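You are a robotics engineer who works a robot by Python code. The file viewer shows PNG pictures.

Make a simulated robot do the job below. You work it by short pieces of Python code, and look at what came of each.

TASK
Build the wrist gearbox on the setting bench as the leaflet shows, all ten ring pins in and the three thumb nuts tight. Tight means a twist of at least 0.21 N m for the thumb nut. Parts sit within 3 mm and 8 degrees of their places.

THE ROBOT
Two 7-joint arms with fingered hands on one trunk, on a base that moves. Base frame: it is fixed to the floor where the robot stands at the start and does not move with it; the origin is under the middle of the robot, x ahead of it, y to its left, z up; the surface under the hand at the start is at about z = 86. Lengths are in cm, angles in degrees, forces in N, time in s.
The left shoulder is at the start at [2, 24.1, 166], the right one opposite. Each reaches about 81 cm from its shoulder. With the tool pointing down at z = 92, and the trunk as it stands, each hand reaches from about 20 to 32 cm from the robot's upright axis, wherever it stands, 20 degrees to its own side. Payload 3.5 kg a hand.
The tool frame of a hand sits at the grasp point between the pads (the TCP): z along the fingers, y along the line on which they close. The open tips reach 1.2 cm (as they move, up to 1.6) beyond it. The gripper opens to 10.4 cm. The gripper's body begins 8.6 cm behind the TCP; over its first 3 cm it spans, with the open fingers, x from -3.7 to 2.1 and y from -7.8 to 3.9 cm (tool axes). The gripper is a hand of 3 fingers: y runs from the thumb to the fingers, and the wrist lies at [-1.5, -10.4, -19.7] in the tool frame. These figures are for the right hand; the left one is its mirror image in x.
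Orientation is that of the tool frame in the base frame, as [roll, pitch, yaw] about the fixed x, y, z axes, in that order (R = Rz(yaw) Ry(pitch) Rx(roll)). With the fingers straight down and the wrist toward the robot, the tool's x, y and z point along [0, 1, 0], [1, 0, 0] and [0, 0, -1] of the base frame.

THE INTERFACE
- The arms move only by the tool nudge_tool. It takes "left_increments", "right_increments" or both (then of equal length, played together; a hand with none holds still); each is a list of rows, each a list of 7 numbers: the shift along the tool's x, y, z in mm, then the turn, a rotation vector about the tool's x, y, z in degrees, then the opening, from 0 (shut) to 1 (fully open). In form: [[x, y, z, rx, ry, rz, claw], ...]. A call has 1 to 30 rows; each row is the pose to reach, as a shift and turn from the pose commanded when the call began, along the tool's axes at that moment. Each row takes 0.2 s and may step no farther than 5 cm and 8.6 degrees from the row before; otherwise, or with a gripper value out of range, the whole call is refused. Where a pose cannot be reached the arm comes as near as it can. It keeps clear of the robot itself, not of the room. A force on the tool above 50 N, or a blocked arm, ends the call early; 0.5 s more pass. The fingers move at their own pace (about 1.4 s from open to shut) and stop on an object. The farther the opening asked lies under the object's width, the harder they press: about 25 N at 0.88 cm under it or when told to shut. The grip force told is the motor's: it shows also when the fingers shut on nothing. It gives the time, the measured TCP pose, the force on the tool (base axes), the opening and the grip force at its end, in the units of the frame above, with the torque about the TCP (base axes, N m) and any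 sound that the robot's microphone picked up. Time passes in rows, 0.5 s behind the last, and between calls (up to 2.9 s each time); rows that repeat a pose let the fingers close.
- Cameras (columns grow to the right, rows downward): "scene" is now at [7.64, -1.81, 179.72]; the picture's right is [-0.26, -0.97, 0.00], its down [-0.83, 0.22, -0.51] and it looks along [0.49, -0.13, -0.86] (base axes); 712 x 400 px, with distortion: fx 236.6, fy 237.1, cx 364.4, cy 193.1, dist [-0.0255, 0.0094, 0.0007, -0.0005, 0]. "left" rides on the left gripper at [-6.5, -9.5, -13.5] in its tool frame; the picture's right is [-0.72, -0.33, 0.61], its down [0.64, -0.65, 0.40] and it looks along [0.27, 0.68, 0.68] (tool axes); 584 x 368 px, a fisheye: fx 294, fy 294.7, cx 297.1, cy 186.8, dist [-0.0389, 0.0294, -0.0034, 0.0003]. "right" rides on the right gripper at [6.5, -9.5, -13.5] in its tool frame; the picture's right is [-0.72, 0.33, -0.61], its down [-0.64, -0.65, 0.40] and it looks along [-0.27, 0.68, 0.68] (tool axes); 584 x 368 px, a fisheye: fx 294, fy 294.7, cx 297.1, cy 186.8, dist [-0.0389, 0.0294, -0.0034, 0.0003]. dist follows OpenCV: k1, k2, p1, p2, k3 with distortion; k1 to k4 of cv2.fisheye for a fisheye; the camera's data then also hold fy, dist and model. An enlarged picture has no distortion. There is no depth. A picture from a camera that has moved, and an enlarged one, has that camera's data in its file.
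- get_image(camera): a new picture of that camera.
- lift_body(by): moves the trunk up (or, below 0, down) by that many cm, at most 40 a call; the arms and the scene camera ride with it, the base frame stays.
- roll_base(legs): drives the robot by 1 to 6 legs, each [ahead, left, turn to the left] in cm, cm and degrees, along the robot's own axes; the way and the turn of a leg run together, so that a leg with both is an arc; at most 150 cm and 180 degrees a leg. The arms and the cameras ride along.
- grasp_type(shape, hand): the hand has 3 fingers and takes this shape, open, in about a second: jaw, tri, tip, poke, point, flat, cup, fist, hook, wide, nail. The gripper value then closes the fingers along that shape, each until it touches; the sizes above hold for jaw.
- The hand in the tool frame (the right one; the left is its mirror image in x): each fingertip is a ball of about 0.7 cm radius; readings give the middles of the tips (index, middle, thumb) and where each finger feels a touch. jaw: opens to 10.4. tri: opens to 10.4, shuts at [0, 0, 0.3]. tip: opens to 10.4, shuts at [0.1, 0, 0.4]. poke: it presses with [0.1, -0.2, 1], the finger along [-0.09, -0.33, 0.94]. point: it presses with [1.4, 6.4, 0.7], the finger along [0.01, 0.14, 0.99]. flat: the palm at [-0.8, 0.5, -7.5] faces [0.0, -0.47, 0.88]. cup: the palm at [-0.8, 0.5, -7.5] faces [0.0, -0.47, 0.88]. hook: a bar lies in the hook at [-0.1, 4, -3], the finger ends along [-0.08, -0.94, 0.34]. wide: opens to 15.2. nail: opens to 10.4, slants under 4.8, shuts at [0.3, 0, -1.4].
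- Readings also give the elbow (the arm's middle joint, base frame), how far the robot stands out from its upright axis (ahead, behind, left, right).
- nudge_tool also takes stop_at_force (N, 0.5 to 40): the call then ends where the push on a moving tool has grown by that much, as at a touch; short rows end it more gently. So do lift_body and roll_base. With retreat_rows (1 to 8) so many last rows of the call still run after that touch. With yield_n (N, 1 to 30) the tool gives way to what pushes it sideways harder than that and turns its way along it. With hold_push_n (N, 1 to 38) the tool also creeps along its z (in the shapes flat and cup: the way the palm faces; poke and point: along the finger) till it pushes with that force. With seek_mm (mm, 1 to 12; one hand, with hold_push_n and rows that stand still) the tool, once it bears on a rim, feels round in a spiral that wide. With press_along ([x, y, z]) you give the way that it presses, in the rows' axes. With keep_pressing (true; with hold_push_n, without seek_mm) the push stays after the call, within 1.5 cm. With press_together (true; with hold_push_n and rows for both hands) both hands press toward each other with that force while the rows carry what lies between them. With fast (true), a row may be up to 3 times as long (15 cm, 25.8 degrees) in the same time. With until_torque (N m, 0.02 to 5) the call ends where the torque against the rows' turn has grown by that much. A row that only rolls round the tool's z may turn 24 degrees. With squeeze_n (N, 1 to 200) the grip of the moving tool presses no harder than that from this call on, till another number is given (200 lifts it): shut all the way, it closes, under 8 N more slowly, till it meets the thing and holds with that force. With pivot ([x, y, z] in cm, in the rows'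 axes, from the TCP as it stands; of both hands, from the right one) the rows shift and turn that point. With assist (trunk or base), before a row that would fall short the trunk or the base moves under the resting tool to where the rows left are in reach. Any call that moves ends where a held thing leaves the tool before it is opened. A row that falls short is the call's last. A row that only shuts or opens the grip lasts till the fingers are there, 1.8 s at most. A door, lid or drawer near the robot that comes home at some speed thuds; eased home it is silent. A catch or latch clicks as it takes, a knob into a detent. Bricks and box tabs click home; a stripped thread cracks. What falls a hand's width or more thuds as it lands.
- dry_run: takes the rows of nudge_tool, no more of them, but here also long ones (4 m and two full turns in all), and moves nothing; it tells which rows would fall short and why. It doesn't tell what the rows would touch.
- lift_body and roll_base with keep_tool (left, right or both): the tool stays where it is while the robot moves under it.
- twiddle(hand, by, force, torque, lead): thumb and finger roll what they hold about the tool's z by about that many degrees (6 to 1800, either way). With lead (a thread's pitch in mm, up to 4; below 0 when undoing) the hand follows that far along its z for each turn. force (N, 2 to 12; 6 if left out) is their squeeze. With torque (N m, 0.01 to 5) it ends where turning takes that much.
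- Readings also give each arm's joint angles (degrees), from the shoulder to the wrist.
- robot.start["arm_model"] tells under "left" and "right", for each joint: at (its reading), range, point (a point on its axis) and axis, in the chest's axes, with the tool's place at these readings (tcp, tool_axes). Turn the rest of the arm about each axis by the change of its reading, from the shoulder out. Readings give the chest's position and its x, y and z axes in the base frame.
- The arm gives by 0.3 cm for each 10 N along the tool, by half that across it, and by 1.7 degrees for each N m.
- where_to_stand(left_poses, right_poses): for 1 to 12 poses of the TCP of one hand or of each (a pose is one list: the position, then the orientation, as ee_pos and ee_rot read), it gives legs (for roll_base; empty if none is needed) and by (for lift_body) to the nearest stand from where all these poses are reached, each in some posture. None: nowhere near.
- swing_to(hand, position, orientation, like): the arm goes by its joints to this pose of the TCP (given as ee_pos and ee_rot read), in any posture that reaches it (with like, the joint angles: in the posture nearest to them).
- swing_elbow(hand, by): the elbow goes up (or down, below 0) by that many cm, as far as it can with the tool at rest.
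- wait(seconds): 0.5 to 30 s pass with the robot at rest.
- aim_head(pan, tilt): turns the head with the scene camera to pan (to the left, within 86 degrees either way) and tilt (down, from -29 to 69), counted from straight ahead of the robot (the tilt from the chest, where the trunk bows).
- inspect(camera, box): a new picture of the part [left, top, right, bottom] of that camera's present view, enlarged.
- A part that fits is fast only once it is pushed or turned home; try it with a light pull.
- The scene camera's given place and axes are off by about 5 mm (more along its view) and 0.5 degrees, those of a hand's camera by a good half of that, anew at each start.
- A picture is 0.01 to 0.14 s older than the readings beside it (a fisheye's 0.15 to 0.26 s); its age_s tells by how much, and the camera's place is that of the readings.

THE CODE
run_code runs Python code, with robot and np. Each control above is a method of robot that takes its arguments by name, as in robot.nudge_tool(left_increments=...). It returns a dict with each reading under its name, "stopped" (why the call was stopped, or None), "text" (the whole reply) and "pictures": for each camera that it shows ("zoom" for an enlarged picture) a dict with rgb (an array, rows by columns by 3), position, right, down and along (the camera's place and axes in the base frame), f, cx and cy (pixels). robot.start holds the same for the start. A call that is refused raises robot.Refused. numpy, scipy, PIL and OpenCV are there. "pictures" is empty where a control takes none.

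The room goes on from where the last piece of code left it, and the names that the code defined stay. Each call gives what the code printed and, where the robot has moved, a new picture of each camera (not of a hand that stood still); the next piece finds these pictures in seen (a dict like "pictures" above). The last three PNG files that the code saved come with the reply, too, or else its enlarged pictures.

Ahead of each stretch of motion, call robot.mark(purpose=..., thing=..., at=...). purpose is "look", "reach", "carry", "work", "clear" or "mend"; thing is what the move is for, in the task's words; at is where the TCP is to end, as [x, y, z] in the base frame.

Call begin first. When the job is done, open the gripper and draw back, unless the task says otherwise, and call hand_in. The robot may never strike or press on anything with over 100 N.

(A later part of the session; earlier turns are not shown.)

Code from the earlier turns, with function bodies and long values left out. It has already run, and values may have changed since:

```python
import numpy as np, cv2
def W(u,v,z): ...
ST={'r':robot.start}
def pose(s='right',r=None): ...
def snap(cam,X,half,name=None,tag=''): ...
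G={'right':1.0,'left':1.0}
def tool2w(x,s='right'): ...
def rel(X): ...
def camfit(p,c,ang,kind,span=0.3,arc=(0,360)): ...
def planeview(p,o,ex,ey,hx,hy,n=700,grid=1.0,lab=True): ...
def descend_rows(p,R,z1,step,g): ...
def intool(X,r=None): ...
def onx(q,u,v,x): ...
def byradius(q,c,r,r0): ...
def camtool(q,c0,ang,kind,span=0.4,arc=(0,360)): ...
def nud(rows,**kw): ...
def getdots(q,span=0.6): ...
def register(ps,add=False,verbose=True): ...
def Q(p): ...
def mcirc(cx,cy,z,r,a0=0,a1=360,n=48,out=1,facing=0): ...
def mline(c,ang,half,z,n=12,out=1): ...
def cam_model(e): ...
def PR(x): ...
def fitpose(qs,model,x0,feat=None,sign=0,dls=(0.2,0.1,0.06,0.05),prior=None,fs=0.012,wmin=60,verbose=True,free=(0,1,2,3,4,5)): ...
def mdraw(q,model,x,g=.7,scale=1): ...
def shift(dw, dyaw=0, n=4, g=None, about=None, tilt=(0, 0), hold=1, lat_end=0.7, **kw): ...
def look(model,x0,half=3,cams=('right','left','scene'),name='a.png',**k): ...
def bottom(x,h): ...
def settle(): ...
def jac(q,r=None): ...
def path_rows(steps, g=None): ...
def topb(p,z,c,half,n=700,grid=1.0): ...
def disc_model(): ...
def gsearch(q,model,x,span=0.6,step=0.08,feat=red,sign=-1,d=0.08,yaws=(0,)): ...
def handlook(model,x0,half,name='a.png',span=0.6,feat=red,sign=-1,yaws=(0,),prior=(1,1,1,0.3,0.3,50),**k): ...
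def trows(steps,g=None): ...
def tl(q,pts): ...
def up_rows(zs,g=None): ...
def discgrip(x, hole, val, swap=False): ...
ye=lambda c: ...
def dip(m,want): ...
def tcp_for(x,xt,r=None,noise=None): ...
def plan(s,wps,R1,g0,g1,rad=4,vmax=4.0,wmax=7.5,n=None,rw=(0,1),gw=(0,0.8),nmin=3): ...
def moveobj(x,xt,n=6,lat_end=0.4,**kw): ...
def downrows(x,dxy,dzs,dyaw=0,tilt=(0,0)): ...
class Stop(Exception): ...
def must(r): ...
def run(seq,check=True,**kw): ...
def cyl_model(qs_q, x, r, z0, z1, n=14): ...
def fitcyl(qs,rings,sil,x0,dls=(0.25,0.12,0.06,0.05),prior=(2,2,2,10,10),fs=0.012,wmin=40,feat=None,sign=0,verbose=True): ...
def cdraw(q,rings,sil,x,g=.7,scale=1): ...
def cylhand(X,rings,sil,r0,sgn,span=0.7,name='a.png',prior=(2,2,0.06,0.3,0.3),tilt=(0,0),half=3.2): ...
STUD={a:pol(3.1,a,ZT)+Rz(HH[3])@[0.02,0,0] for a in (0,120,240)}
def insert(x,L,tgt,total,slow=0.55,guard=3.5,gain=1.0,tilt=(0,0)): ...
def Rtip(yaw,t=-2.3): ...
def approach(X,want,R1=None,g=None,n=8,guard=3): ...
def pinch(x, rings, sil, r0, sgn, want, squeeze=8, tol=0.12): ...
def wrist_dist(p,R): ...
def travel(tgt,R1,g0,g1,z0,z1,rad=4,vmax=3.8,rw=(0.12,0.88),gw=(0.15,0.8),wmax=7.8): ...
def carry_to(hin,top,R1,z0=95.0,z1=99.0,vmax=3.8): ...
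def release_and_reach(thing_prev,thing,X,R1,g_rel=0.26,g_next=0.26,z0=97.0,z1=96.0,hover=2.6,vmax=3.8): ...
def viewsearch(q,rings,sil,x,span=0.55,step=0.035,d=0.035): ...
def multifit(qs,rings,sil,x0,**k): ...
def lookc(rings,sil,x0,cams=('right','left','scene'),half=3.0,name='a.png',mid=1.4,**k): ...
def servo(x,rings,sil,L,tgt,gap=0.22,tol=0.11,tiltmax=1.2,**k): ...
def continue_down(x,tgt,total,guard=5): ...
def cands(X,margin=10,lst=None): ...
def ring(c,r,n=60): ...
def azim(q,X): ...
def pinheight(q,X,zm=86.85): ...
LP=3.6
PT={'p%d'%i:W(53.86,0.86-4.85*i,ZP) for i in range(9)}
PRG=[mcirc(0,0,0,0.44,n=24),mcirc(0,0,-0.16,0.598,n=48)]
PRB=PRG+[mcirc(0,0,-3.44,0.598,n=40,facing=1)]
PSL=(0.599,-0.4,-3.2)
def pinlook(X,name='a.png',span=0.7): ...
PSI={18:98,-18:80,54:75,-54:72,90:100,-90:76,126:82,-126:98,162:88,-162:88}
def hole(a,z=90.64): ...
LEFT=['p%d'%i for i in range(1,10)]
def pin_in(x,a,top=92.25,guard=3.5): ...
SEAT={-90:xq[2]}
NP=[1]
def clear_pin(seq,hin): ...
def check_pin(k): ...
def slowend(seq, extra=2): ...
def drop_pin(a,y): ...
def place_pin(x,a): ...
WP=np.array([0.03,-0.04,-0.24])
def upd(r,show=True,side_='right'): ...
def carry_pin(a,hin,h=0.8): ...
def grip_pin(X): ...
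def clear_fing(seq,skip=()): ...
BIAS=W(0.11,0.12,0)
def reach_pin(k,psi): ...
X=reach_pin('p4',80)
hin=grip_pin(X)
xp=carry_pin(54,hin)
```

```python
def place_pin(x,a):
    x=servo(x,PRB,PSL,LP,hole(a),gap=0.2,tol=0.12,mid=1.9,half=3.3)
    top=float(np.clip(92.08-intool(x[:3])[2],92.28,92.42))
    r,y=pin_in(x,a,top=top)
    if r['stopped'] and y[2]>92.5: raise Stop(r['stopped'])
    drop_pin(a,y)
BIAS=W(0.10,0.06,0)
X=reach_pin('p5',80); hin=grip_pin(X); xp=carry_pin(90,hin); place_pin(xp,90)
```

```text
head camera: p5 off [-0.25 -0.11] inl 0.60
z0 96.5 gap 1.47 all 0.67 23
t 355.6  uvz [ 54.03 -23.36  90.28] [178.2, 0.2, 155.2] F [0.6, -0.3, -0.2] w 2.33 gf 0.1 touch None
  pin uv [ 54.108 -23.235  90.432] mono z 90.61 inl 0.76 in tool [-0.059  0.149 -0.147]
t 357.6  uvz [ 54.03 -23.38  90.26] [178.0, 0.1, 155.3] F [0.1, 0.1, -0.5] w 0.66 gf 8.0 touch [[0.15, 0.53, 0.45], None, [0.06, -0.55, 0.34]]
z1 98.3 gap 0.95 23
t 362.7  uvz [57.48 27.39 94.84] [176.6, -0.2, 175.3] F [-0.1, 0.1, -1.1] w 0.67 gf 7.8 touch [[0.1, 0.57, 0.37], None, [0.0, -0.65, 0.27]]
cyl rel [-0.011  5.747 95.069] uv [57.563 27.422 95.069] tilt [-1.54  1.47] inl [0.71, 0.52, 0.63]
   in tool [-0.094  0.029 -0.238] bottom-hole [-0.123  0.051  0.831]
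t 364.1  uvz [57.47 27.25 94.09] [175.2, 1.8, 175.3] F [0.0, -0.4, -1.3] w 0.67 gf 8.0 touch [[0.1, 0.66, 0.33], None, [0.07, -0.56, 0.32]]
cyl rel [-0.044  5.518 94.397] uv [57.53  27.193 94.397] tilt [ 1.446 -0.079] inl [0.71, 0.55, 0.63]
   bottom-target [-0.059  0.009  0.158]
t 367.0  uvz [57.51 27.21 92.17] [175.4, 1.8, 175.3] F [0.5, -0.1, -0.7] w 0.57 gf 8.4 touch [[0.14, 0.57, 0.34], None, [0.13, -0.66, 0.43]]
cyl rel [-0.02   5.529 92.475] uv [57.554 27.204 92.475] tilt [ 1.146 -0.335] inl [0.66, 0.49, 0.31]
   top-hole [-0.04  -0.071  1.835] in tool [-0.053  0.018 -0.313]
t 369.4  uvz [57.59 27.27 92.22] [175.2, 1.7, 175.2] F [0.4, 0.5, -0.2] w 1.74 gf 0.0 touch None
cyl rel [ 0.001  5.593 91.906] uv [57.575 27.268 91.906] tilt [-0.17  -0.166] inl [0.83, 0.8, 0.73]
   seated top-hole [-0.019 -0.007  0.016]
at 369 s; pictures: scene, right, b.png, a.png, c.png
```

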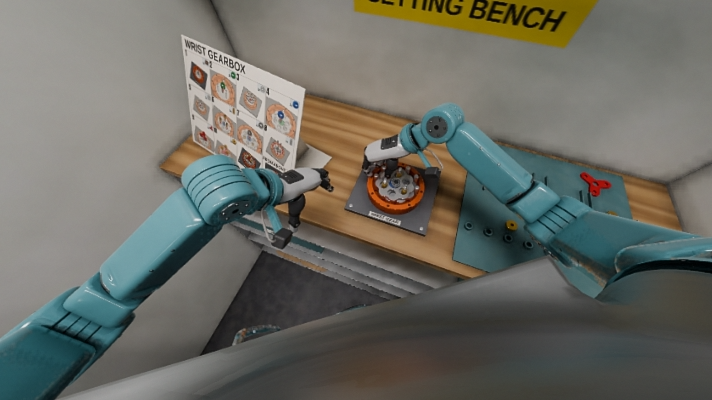

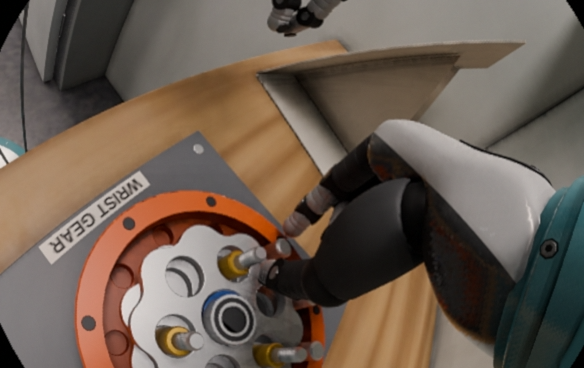

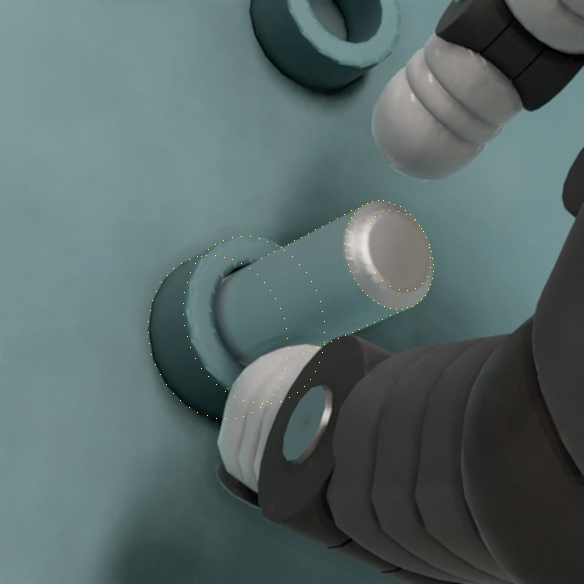

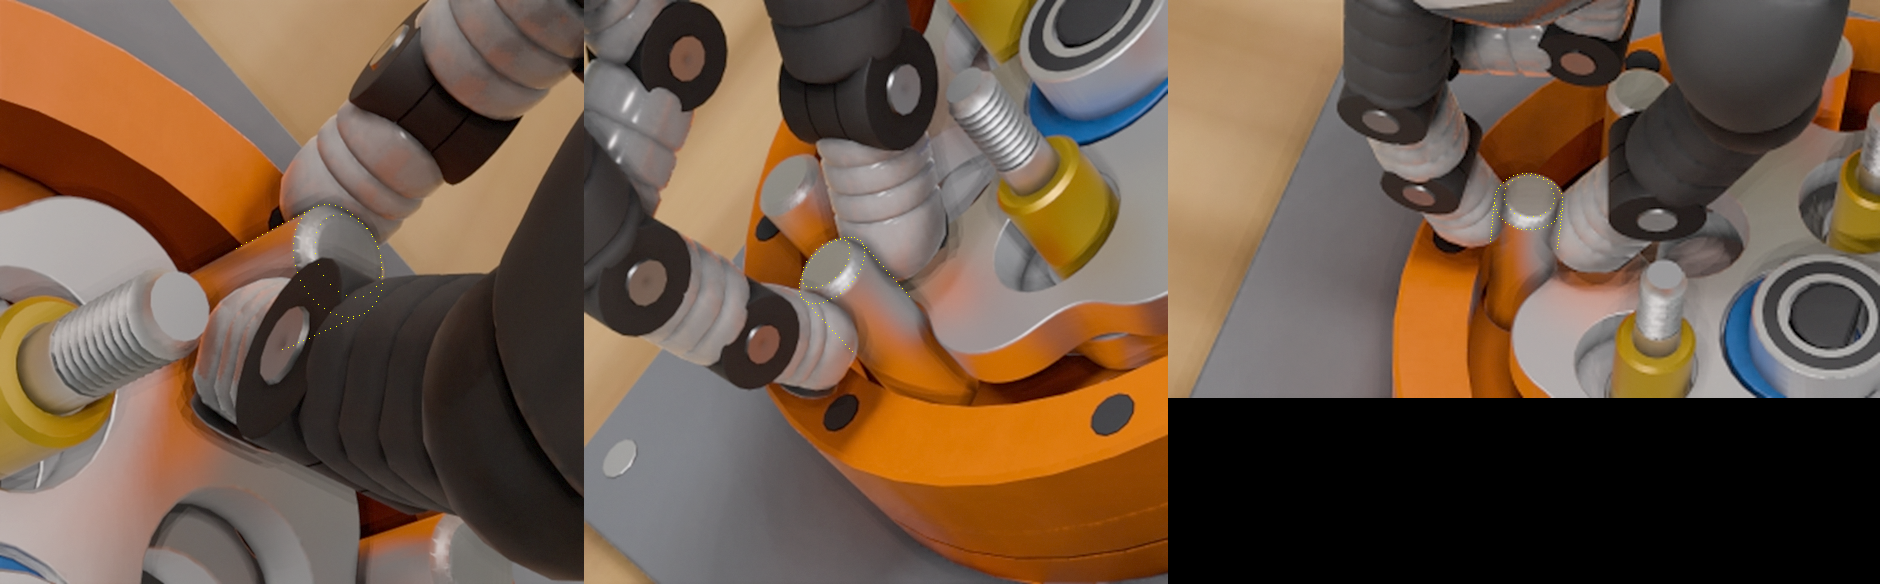

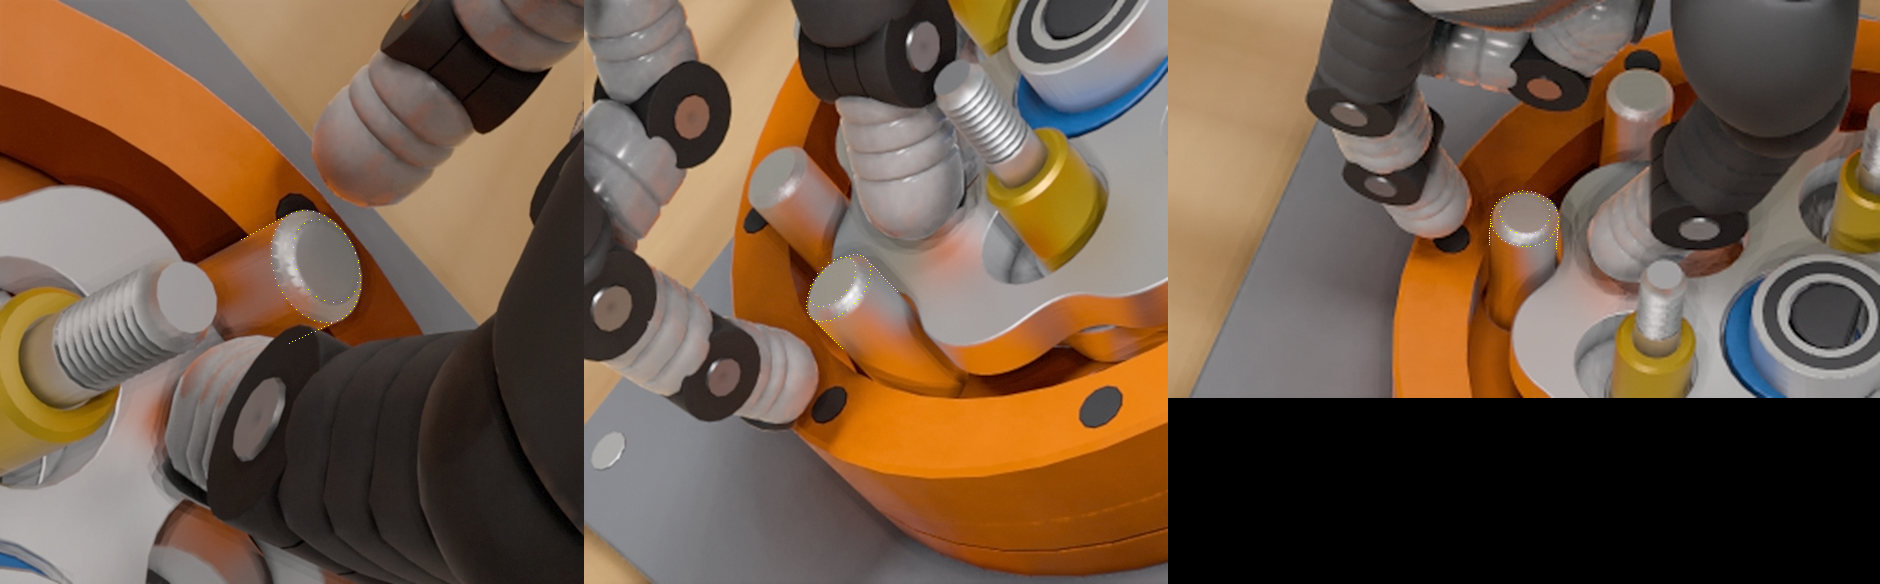

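```python
X=reach_pin('p6',78); hin=grip_pin(X); xp=carry_pin(126,hin); place_pin(xp,126)
```

```text
head camera: p6 off [-0.48  0.3 ] inl 0.64
z0 96.5 gap 1.02 all 0.71 25
t 375.1  uvz [ 54.1  -28.09  90.46] [178.3, -0.1, 153.8] F [0.5, 0.4, -0.9] w 2.64 gf 0.0 touch None
  pin uv [ 54.061 -28.121  90.404] mono z 90.55 inl 0.76 in tool [ 0.012 -0.03   0.055]
t 376.4  uvz [ 54.24 -28.19  90.17] [178.3, -0.1, 153.8] F [-0.6, -0.5, 0.1] w 2.64 gf 0.1 touch None
  pin uv [ 54.156 -28.073  90.439] mono z 90.62 inl 0.79 in tool [ 0.112  0.1   -0.256]
t 378.2  uvz [ 54.23 -28.2   90.16] [178.3, -0.1, 153.8] F [-0.1, 0.2, -0.2] w 0.75 gf 7.5 touch [[0.22, 0.8, 0.4], None, [0.22, -0.32, 0.41]]
z1 98.3 gap 0.96 25
t 383.8  uvz [54.46 26.29 94.87] [176.5, 0.4, 157.1] F [-0.1, -1.1, -0.2] w 0.6 gf 4.3 touch [[0.26, 0.74, 0.44], None, [0.34, -0.57, 0.35]]
cyl rel [-3.366  4.825 95.194] uv [54.208 26.497 95.194] tilt [-0.602 -1.561] inl [0.69, 0.57, 0.73]
   in tool [ 0.27   0.194 -0.315] bottom-hole [0.003 0.257 0.956]
t 385.2  uvz [54.64 26.07 94.06] [176.4, -1.4, 157.2] F [0.3, 0.5, -1.2] w 0.6 gf 3.5 touch [[0.17, 0.73, 0.43], None, [0.31, -0.45, 0.41]]
cyl rel [-3.211  4.488 94.437] uv [54.364 26.16  94.437] tilt [-0.249  0.25 ] inl [0.63, 0.67, 0.75]
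   bottom-target [ 0.045 -0.058  0.197]
t 388.3  uvz [54.7  26.12 92.04] [176.4, -1.4, 157.2] F [0.6, 0.6, -0.3] w 0.6 gf 3.2 touch [[0.12, 0.68, 0.3], None, [0.33, -0.42, 0.38]]
cyl rel [-3.243  4.552 92.474] uv [54.332 26.223 92.474] tilt [-0.136  0.19 ] inl [0.68, 0.63, 0.64]
   top-hole [0.029 0.021 1.834] in tool [ 0.382  0.078 -0.421]
t 390.4  uvz [54.7  26.11 92.06] [176.4, -1.4, 157.2] F [-0.4, -0.4, 0.3] w 1.82 gf 0.1 touch None
cyl rel [-3.273  4.545 91.884] uv [54.302 26.216 91.884] tilt [-0.598 -0.288] inl [0.8, 0.83, 0.77]
   seated top-hole [-0.002  0.014 -0.006]
at 390 s; pictures: scene, right, b.png, a.png, c.png
```

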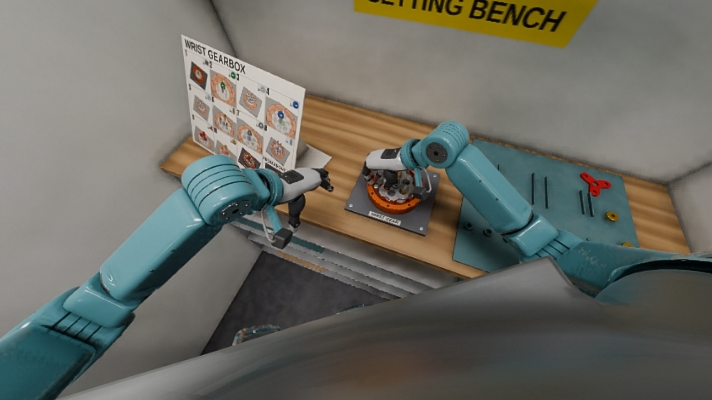

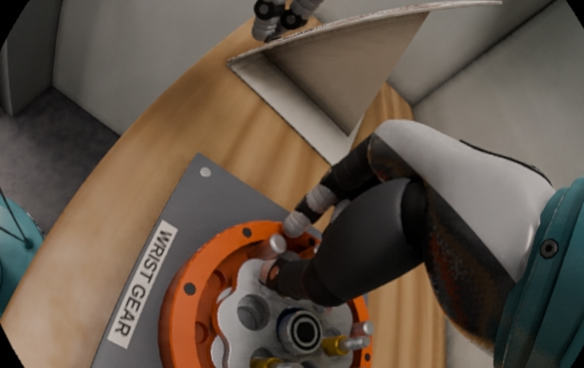

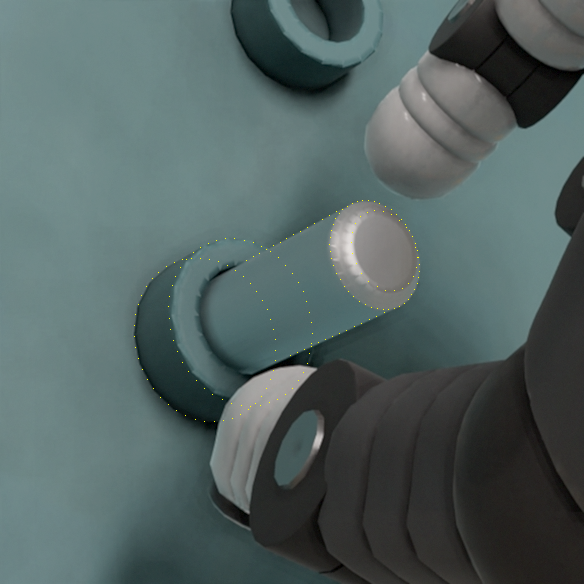

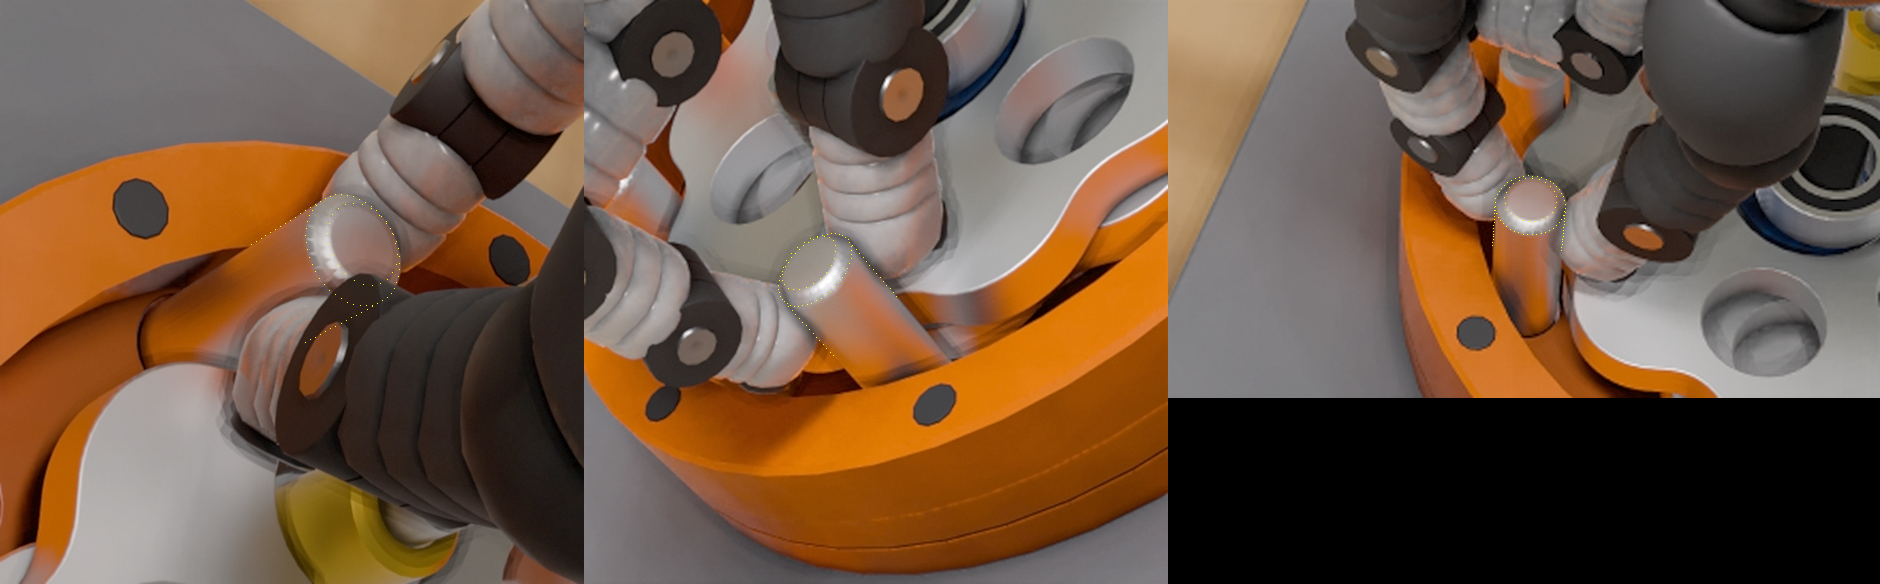

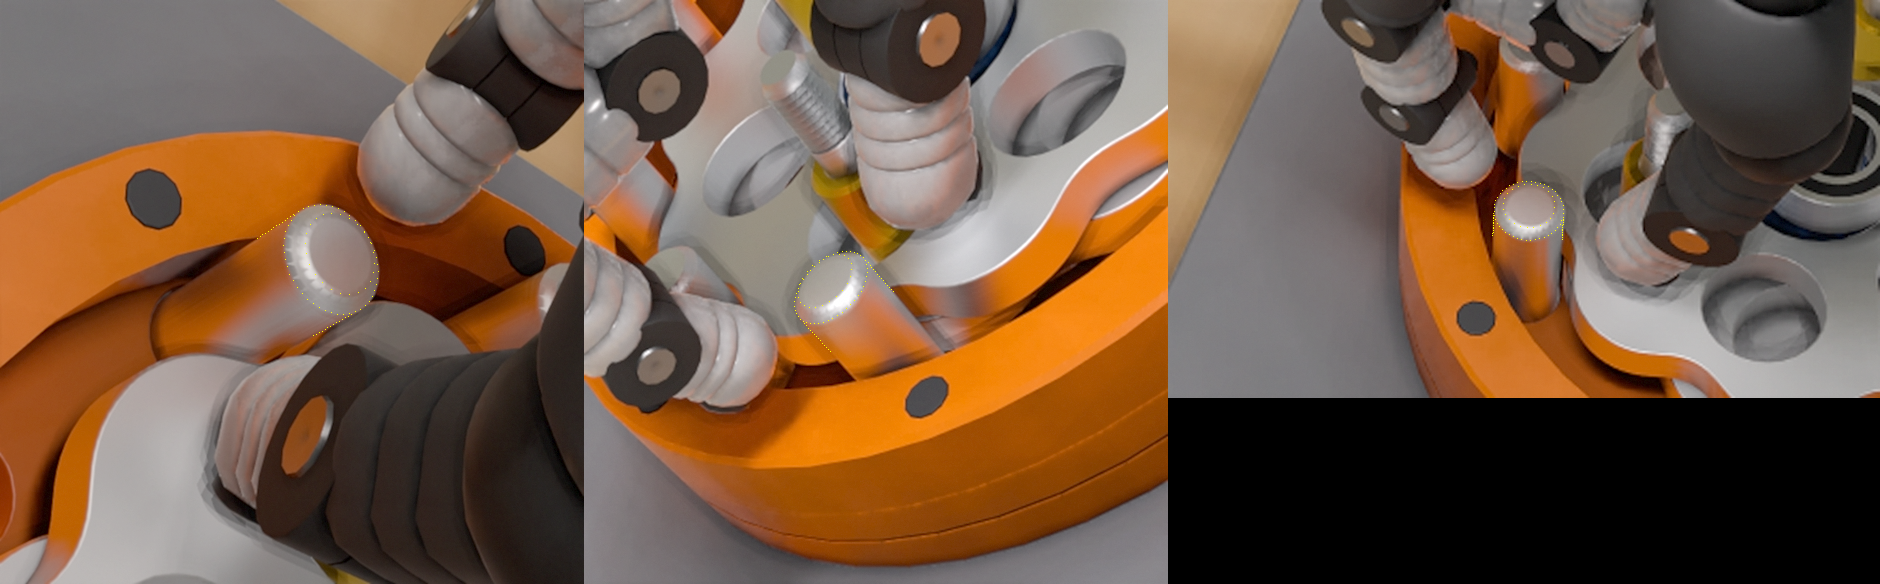

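```python
WP=np.array([-0.03,-0.02,-0.24]); PSI[162]=76; PSI[-162]=78
X=reach_pin('p7',68); hin=grip_pin(X); xp=carry_pin(162,hin); place_pin(xp,162)
```

```text
head camera: p7 off [0.32 0.49] inl 0.67
z0 98 gap 1.31 all 1.01 27
t 396.1  uvz [ 53.9  -32.98  89.93] [177.4, -0.2, 143.4] F [0.2, -0.8, -0.2] w 2.46 gf 0.1 touch None
  pin uv [ 54.175 -32.853  90.493] mono z 90.72 inl 0.79 in tool [-0.211  0.233 -0.524]
t 397.3  uvz [ 54.11 -32.92  90.18] [177.5, -0.1, 143.4] F [-0.1, 0.1, 0.6] w 2.46 gf 0.1 touch None
  pin uv [ 54.134 -32.998  90.411] mono z 90.56 inl 0.76 in tool [-0.053 -0.047 -0.233]
t 399.3  uvz [ 54.1  -32.93  90.16] [177.5, -0.1, 143.4] F [0.1, -0.5, -0.1] w 0.64 gf 7.9 touch [[0.11, 0.58, 0.37], None, [0.08, -0.66, 0.42]]
z1 97.6 gap 2.06 25
t 404.8  uvz [52.22 23.36 94.7 ] [176.8, 0.2, 151.5] F [-0.3, -0.2, -0.2] w 0.58 gf 8.1 touch [[0.16, 0.58, 0.44], None, [0.13, -0.62, 0.41]]
cyl rel [-5.4    1.773 95.113] uv [52.177 23.443 95.113] tilt [-0.346  1.029] inl [0.74, 0.51, 0.63]
   in tool [ 0.046  0.092 -0.399] bottom-hole [-0.159  0.021  0.874]
t 406.3  uvz [52.24 23.38 94.06] [176.8, 0.2, 151.5] F [1.0, -0.2, -0.6] w 0.58 gf 8.1 touch [[0.12, 0.68, 0.44], None, [0.13, -0.52, 0.34]]
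cyl rel [-5.229  1.844 94.428] uv [52.348 23.514 94.428] tilt [-0.581  1.284] inl [0.7, 0.57, 0.69]
   bottom-target [-0.004  0.077  0.189]
t 409.3  uvz [52.38 23.4  92.18] [176.8, 0.2, 151.5] F [0.3, -0.6, -0.5] w 0.66 gf 8.0 touch [[0.04, 0.59, 0.37], None, [0.05, -0.55, 0.3]]
cyl rel [-5.24   1.755 92.53 ] uv [52.337 23.425 92.53 ] tilt [-0.313  0.927] inl [0.7, 0.46, 0.62]
   top-hole [0.066 0.025 1.89 ] in tool [ 0.045  0.024 -0.349]
Traceback (most recent call last):
  File "code141", line 2, in <module>
    X=reach_pin('p7',68); hin=grip_pin(X); xp=carry_pin(162,hin); place_pin(xp,162)
                                                                  ~~~~~~~~~^^^^^^^^
  File "code139", line 6, in place_pin
    drop_pin(a,y)
    ~~~~~~~~^^^^^
  File "code133", line 50, in drop_pin
    if y[2]>92.5 or np.linalg.norm((y[:3]-hole(a))[:2])>0.3: raise Stop('pin not in')
                                                             ^^^^^^^^^^^^^^^^^^^^^^^^
Stop: pin not in
at 410 s; pictures: scene, right, b.png, a.png
```

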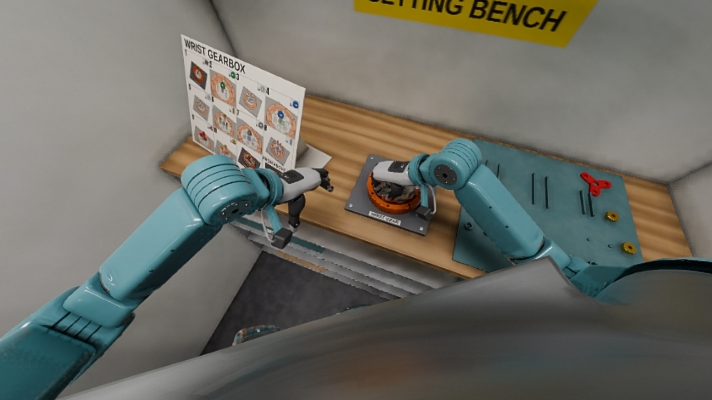

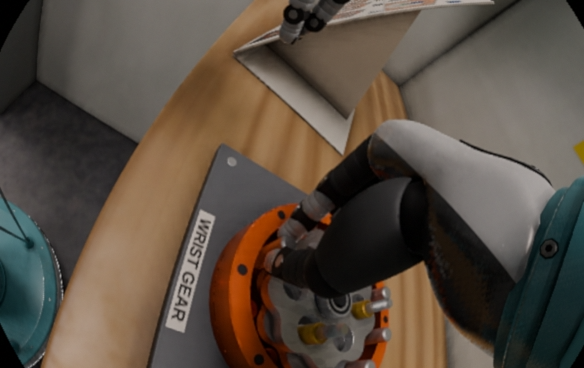

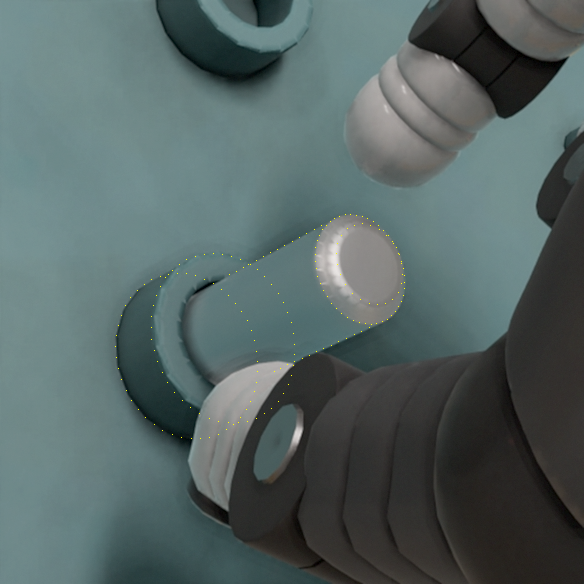

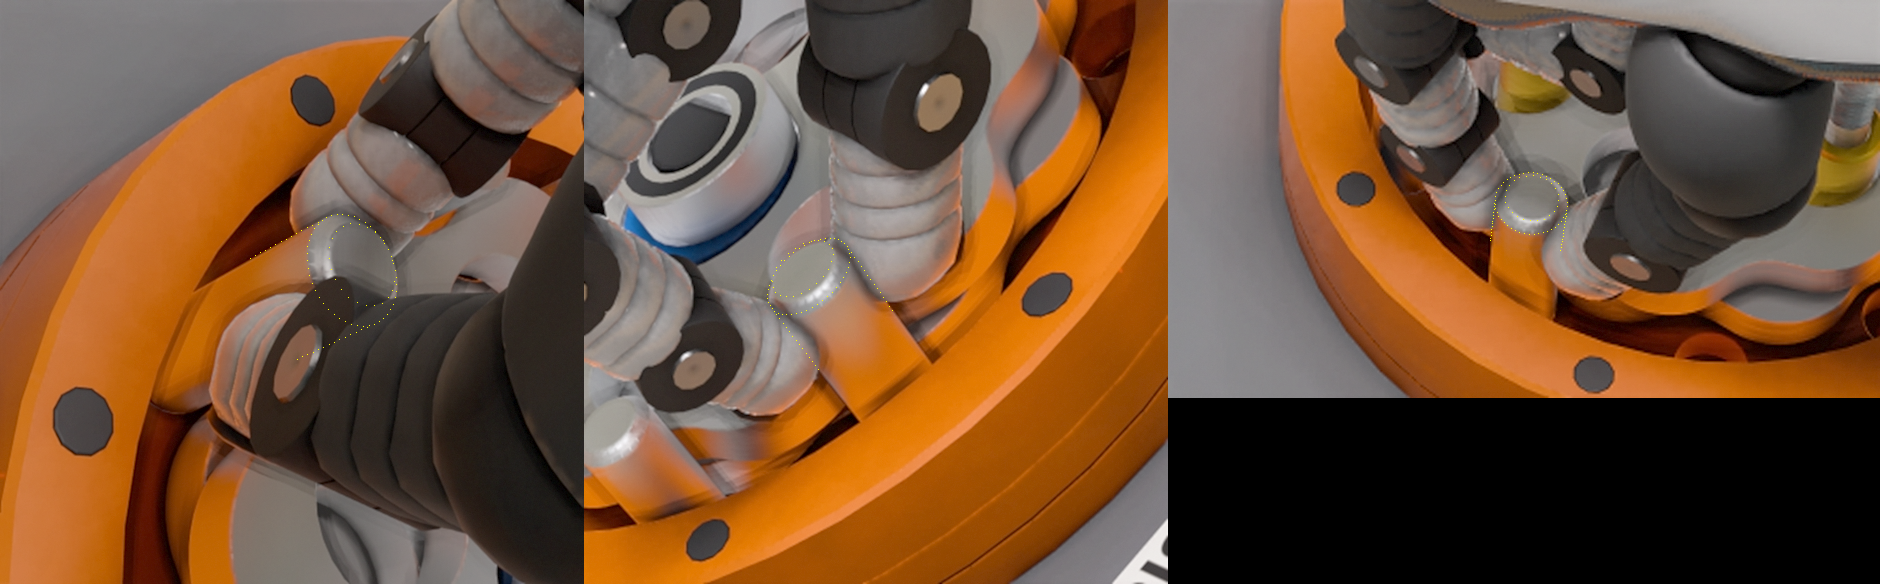

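```python
def finish_pin(a,extra):
    rows=trows([[0,0,extra*0.6],[0,0,extra]],0.0)+trows([[0,0,extra]],0.2)
    r=nud(rows)
    robot.mark(purpose='clear',thing='ring pin %d'%NP[0],at=list(pose()[0]+[0,0,4]))
    z=lookc(PRG,(0.6,-0.3,-1.0),np.r_[hole(a,91.9),0,0,0],mid=0.7,half=3.0,prior=(2,2,2,2,2),name='c.png')
    print('   seated top-hole',(rel(z[:3])-rel(hole(a,91.89)))[:3]); SEAT[a]=z[2]
    if abs(z[2]-91.89)>0.12: raise Stop('pin high')
finish_pin(162,0.2)
```

```text
t 411.8  uvz [52.41 23.45 91.99] [176.8, 0.2, 151.5] F [0.2, -0.2, -0.1] w 1.86 gf 0.1 touch None
cyl rel [-5.332  1.744 91.889] uv [52.245 23.414 91.889] tilt [0.048 0.06 ] inl [0.9, 0.78, 0.86]
   seated top-hole [-0.026  0.013 -0.001]
at 412 s; pictures: scene, right, c.png
```

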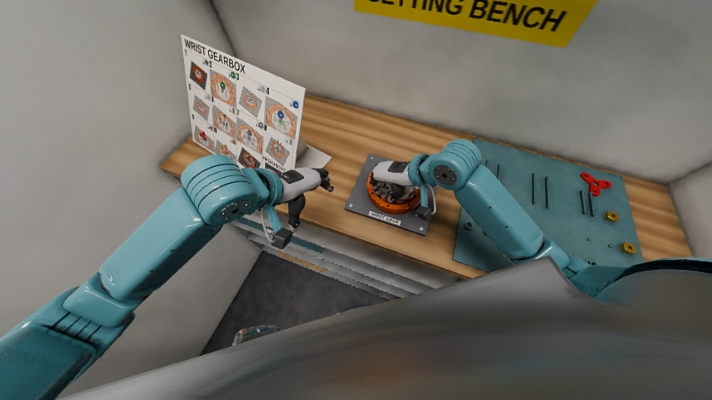

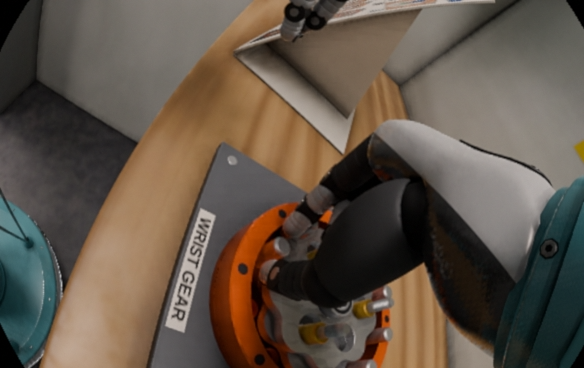

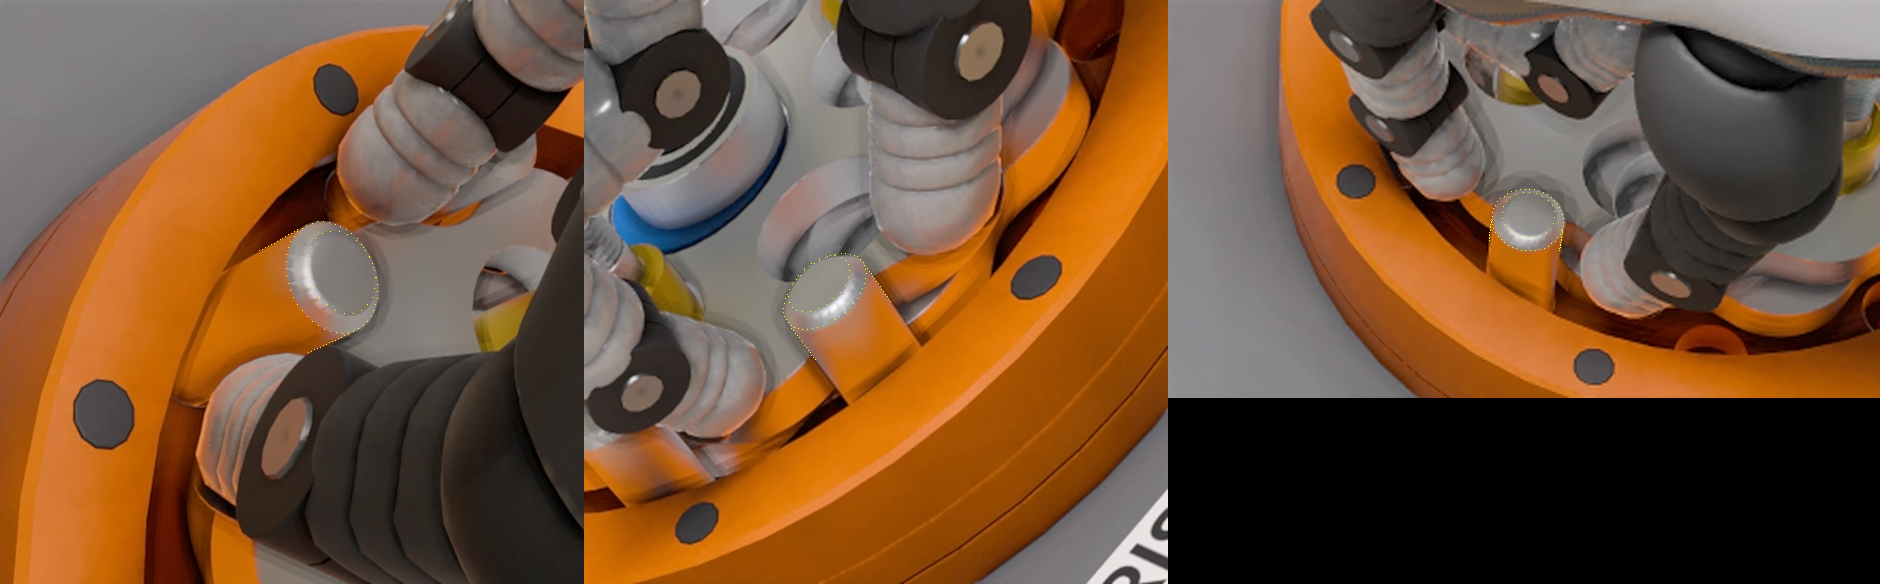

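```python
MV2={}
for k,X,h in [('car',W(79,-32.5,87.3),6),('n1',W(69,-35,87.5),3.5),('n2',W(61,-37.5,87.5),3.5)]:
    MV2[k]=snap('scene',X,h)
def place_pin(x,a):
    x=servo(x,PRB,PSL,LP,hole(a),gap=0.2,tol=0.12,mid=1.9,half=3.3)
    top=float(np.clip(91.95-intool(x[:3])[2],92.2,92.36))
    r,y=pin_in(x,a,top=top)
    if r['stopped'] and y[2]>92.5: raise Stop(r['stopped'])
    drop_pin(a,y)
BIAS=W(0.16,0.08,0)
X=reach_pin('p8',55); MV2['n2r']=snap('right',W(61,-37.5,87.5),3.5); hin=grip_pin(X); xp=carry_pin(-162,hin); place_pin(xp,-162)
```

```text
head camera: p8 off [0.3  0.49] inl 0.54
z0 96.5 gap 1.79 all 1.79 28
t 417.9  uvz [ 53.88 -37.84  89.98] [177.6, -0.1, 130.3] F [0.0, 0.4, 0.5] w 2.39 gf 0.0 touch None
  pin uv [ 54.18  -37.833  90.49 ] mono z 90.71 inl 0.85 in tool [-0.241  0.215 -0.492]
t 419.0  uvz [ 54.04 -37.77  90.17] [177.6, -0.1, 130.3] F [-0.1, -0.4, -0.6] w 2.39 gf 0.0 touch None
  pin uv [ 54.146 -37.919  90.453] mono z 90.65 inl 0.82 in tool [-0.169 -0.04  -0.286]
t 421.0  uvz [ 54.06 -37.83  90.23] [177.6, -0.1, 130.3] F [0.8, 1.3, -0.5] w 0.4 gf 8.0 touch [[0.04, 0.37, 0.44], None, [0.02, -0.74, 0.24]]
Traceback (most recent call last):
  File "code143", line 11, in <module>
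    X=reach_pin('p8',55); MV2['n2r']=snap('right',W(61,-37.5,87.5),3.5); hin=grip_pin(X); xp=carry_pin(-162,hin); place_pin(xp,-162)
                                                                             ~~~~~~~~^^^
  File "code136", line 33, in grip_pin
    if not(r['right_finger_force']>2.5 and r['right_width']>0.4): raise Stop('no grip')
                                                                  ^^^^^^^^^^^^^^^^^^^^^
Stop: no grip
at 421 s; pictures: scene, right, b.png
```

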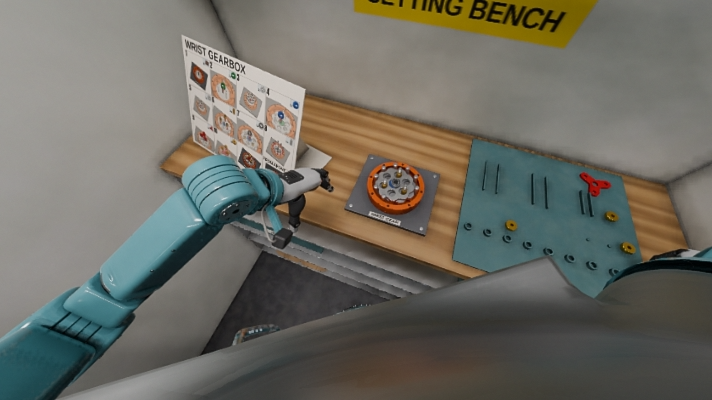

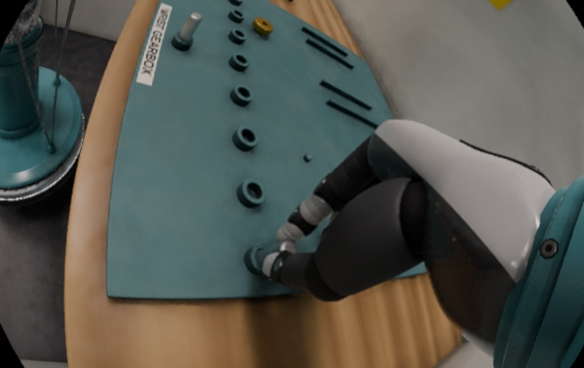

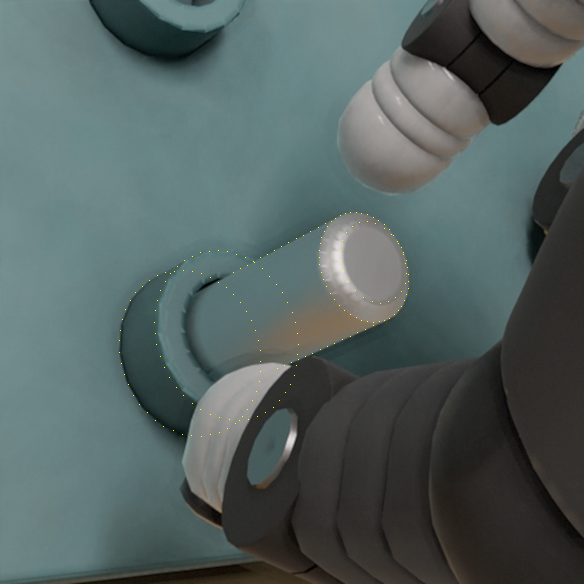

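```python
for k,X_,h in [('car',W(79,-32.5,87.3),6),('n0',W(57,-9.5,87.5),3),('n1',W(69,-35,87.5),3),('n2',W(61,-37.5,87.5),3)]:
    MV2[k]=snap('scene',X_,h)
def grip_pin(X):
    m=intool(X); d=m-WP
    if ST['f_inl']<0.55 or np.abs(d).max()>0.7: raise Stop('pin not where expected')
    if abs(d[0])>0.13 or abs(d[1])>0.28 or d[2]>0.18 or d[2]<-0.25:
        d=d*[0.85,0.7,0.85]; must(nud(trows([d*0.6,d]),stop_at_force=3)); settle()
        X=pinlook(X,name='b.png'); m=intool(X); d=m-WP
        if ST['f_inl']<0.55 or abs(d[0])>0.2 or abs(d[1])>0.35 or d[2]>0.25 or d[2]<-0.35: raise Stop('not centred')
    r=must(nud([[0,0,0,0,0,0,0.0]],squeeze_n=8)); t=r.get('right_touch')
    if not(r['right_finger_force']>2.5 and t and t[0] and t[2] and t[0][1]-t[2][1]>0.9): raise Stop('no grip')
    return np.array([m[0]*1.4+0.05,-0.07,m[2]+0.12])
xp=carry_pin(-162,np.array([-0.1,-0.15,-0.16])); place_pin(xp,-162)
```

```text
z1 97.6 gap 2.26 26
t 426.8  uvz [52.19 20.13 94.7 ] [177.0, -0.1, 153.4] F [0.4, -0.4, -0.9] w 0.39 gf 8.2 touch [[0.08, 0.42, 0.5], None, [0.07, -0.84, 0.29]]
cyl rel [-5.415 -1.681 94.956] uv [52.165 19.989 94.956] tilt [0.057 2.186] inl [0.75, 0.52, 0.66]
   in tool [-0.001 -0.127 -0.253] bottom-hole [-0.247  0.053  0.719]
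t 428.2  uvz [52.34 20.23 94.07] [176.3, 2.0, 153.5] F [0.7, 0.4, -0.3] w 0.35 gf 7.5 touch [[0.14, 0.38, 0.49], None, [0.1, -0.76, 0.28]]
cyl rel [-5.265 -1.831 94.414] uv [52.315 19.839 94.414] tilt [ 0.417 -0.026] inl [0.68, 0.52, 0.75]
   bottom-target [ 0.043 -0.074  0.175]
t 431.3  uvz [52.29 20.32 92.1 ] [176.3, 2.0, 153.5] F [-0.4, -0.1, 0.6] w 0.35 gf 8.3 touch [[0.19, 0.34, 0.5], None, [0.14, -0.81, 0.37]]
cyl rel [-5.277 -1.736 92.354] uv [52.303 19.934 92.354] tilt [ 0.681 -0.357] inl [0.7, 0.72, 0.6]
   top-hole [ 0.029 -0.005  1.714] in tool [-0.112 -0.348 -0.283]
t 433.3  uvz [52.29 20.32 92.1 ] [176.3, 2.0, 153.5] F [-0.2, 0.3, 0.2] w 2.0 gf 0.0 touch None
cyl rel [-5.348 -1.746 91.892] uv [52.232 19.924 91.892] tilt [-0.316 -0.797] inl [0.73, 0.9, 0.83]
   seated top-hole [-0.042 -0.016  0.002]
at 433 s; pictures: scene, right, a.png, c.png
```

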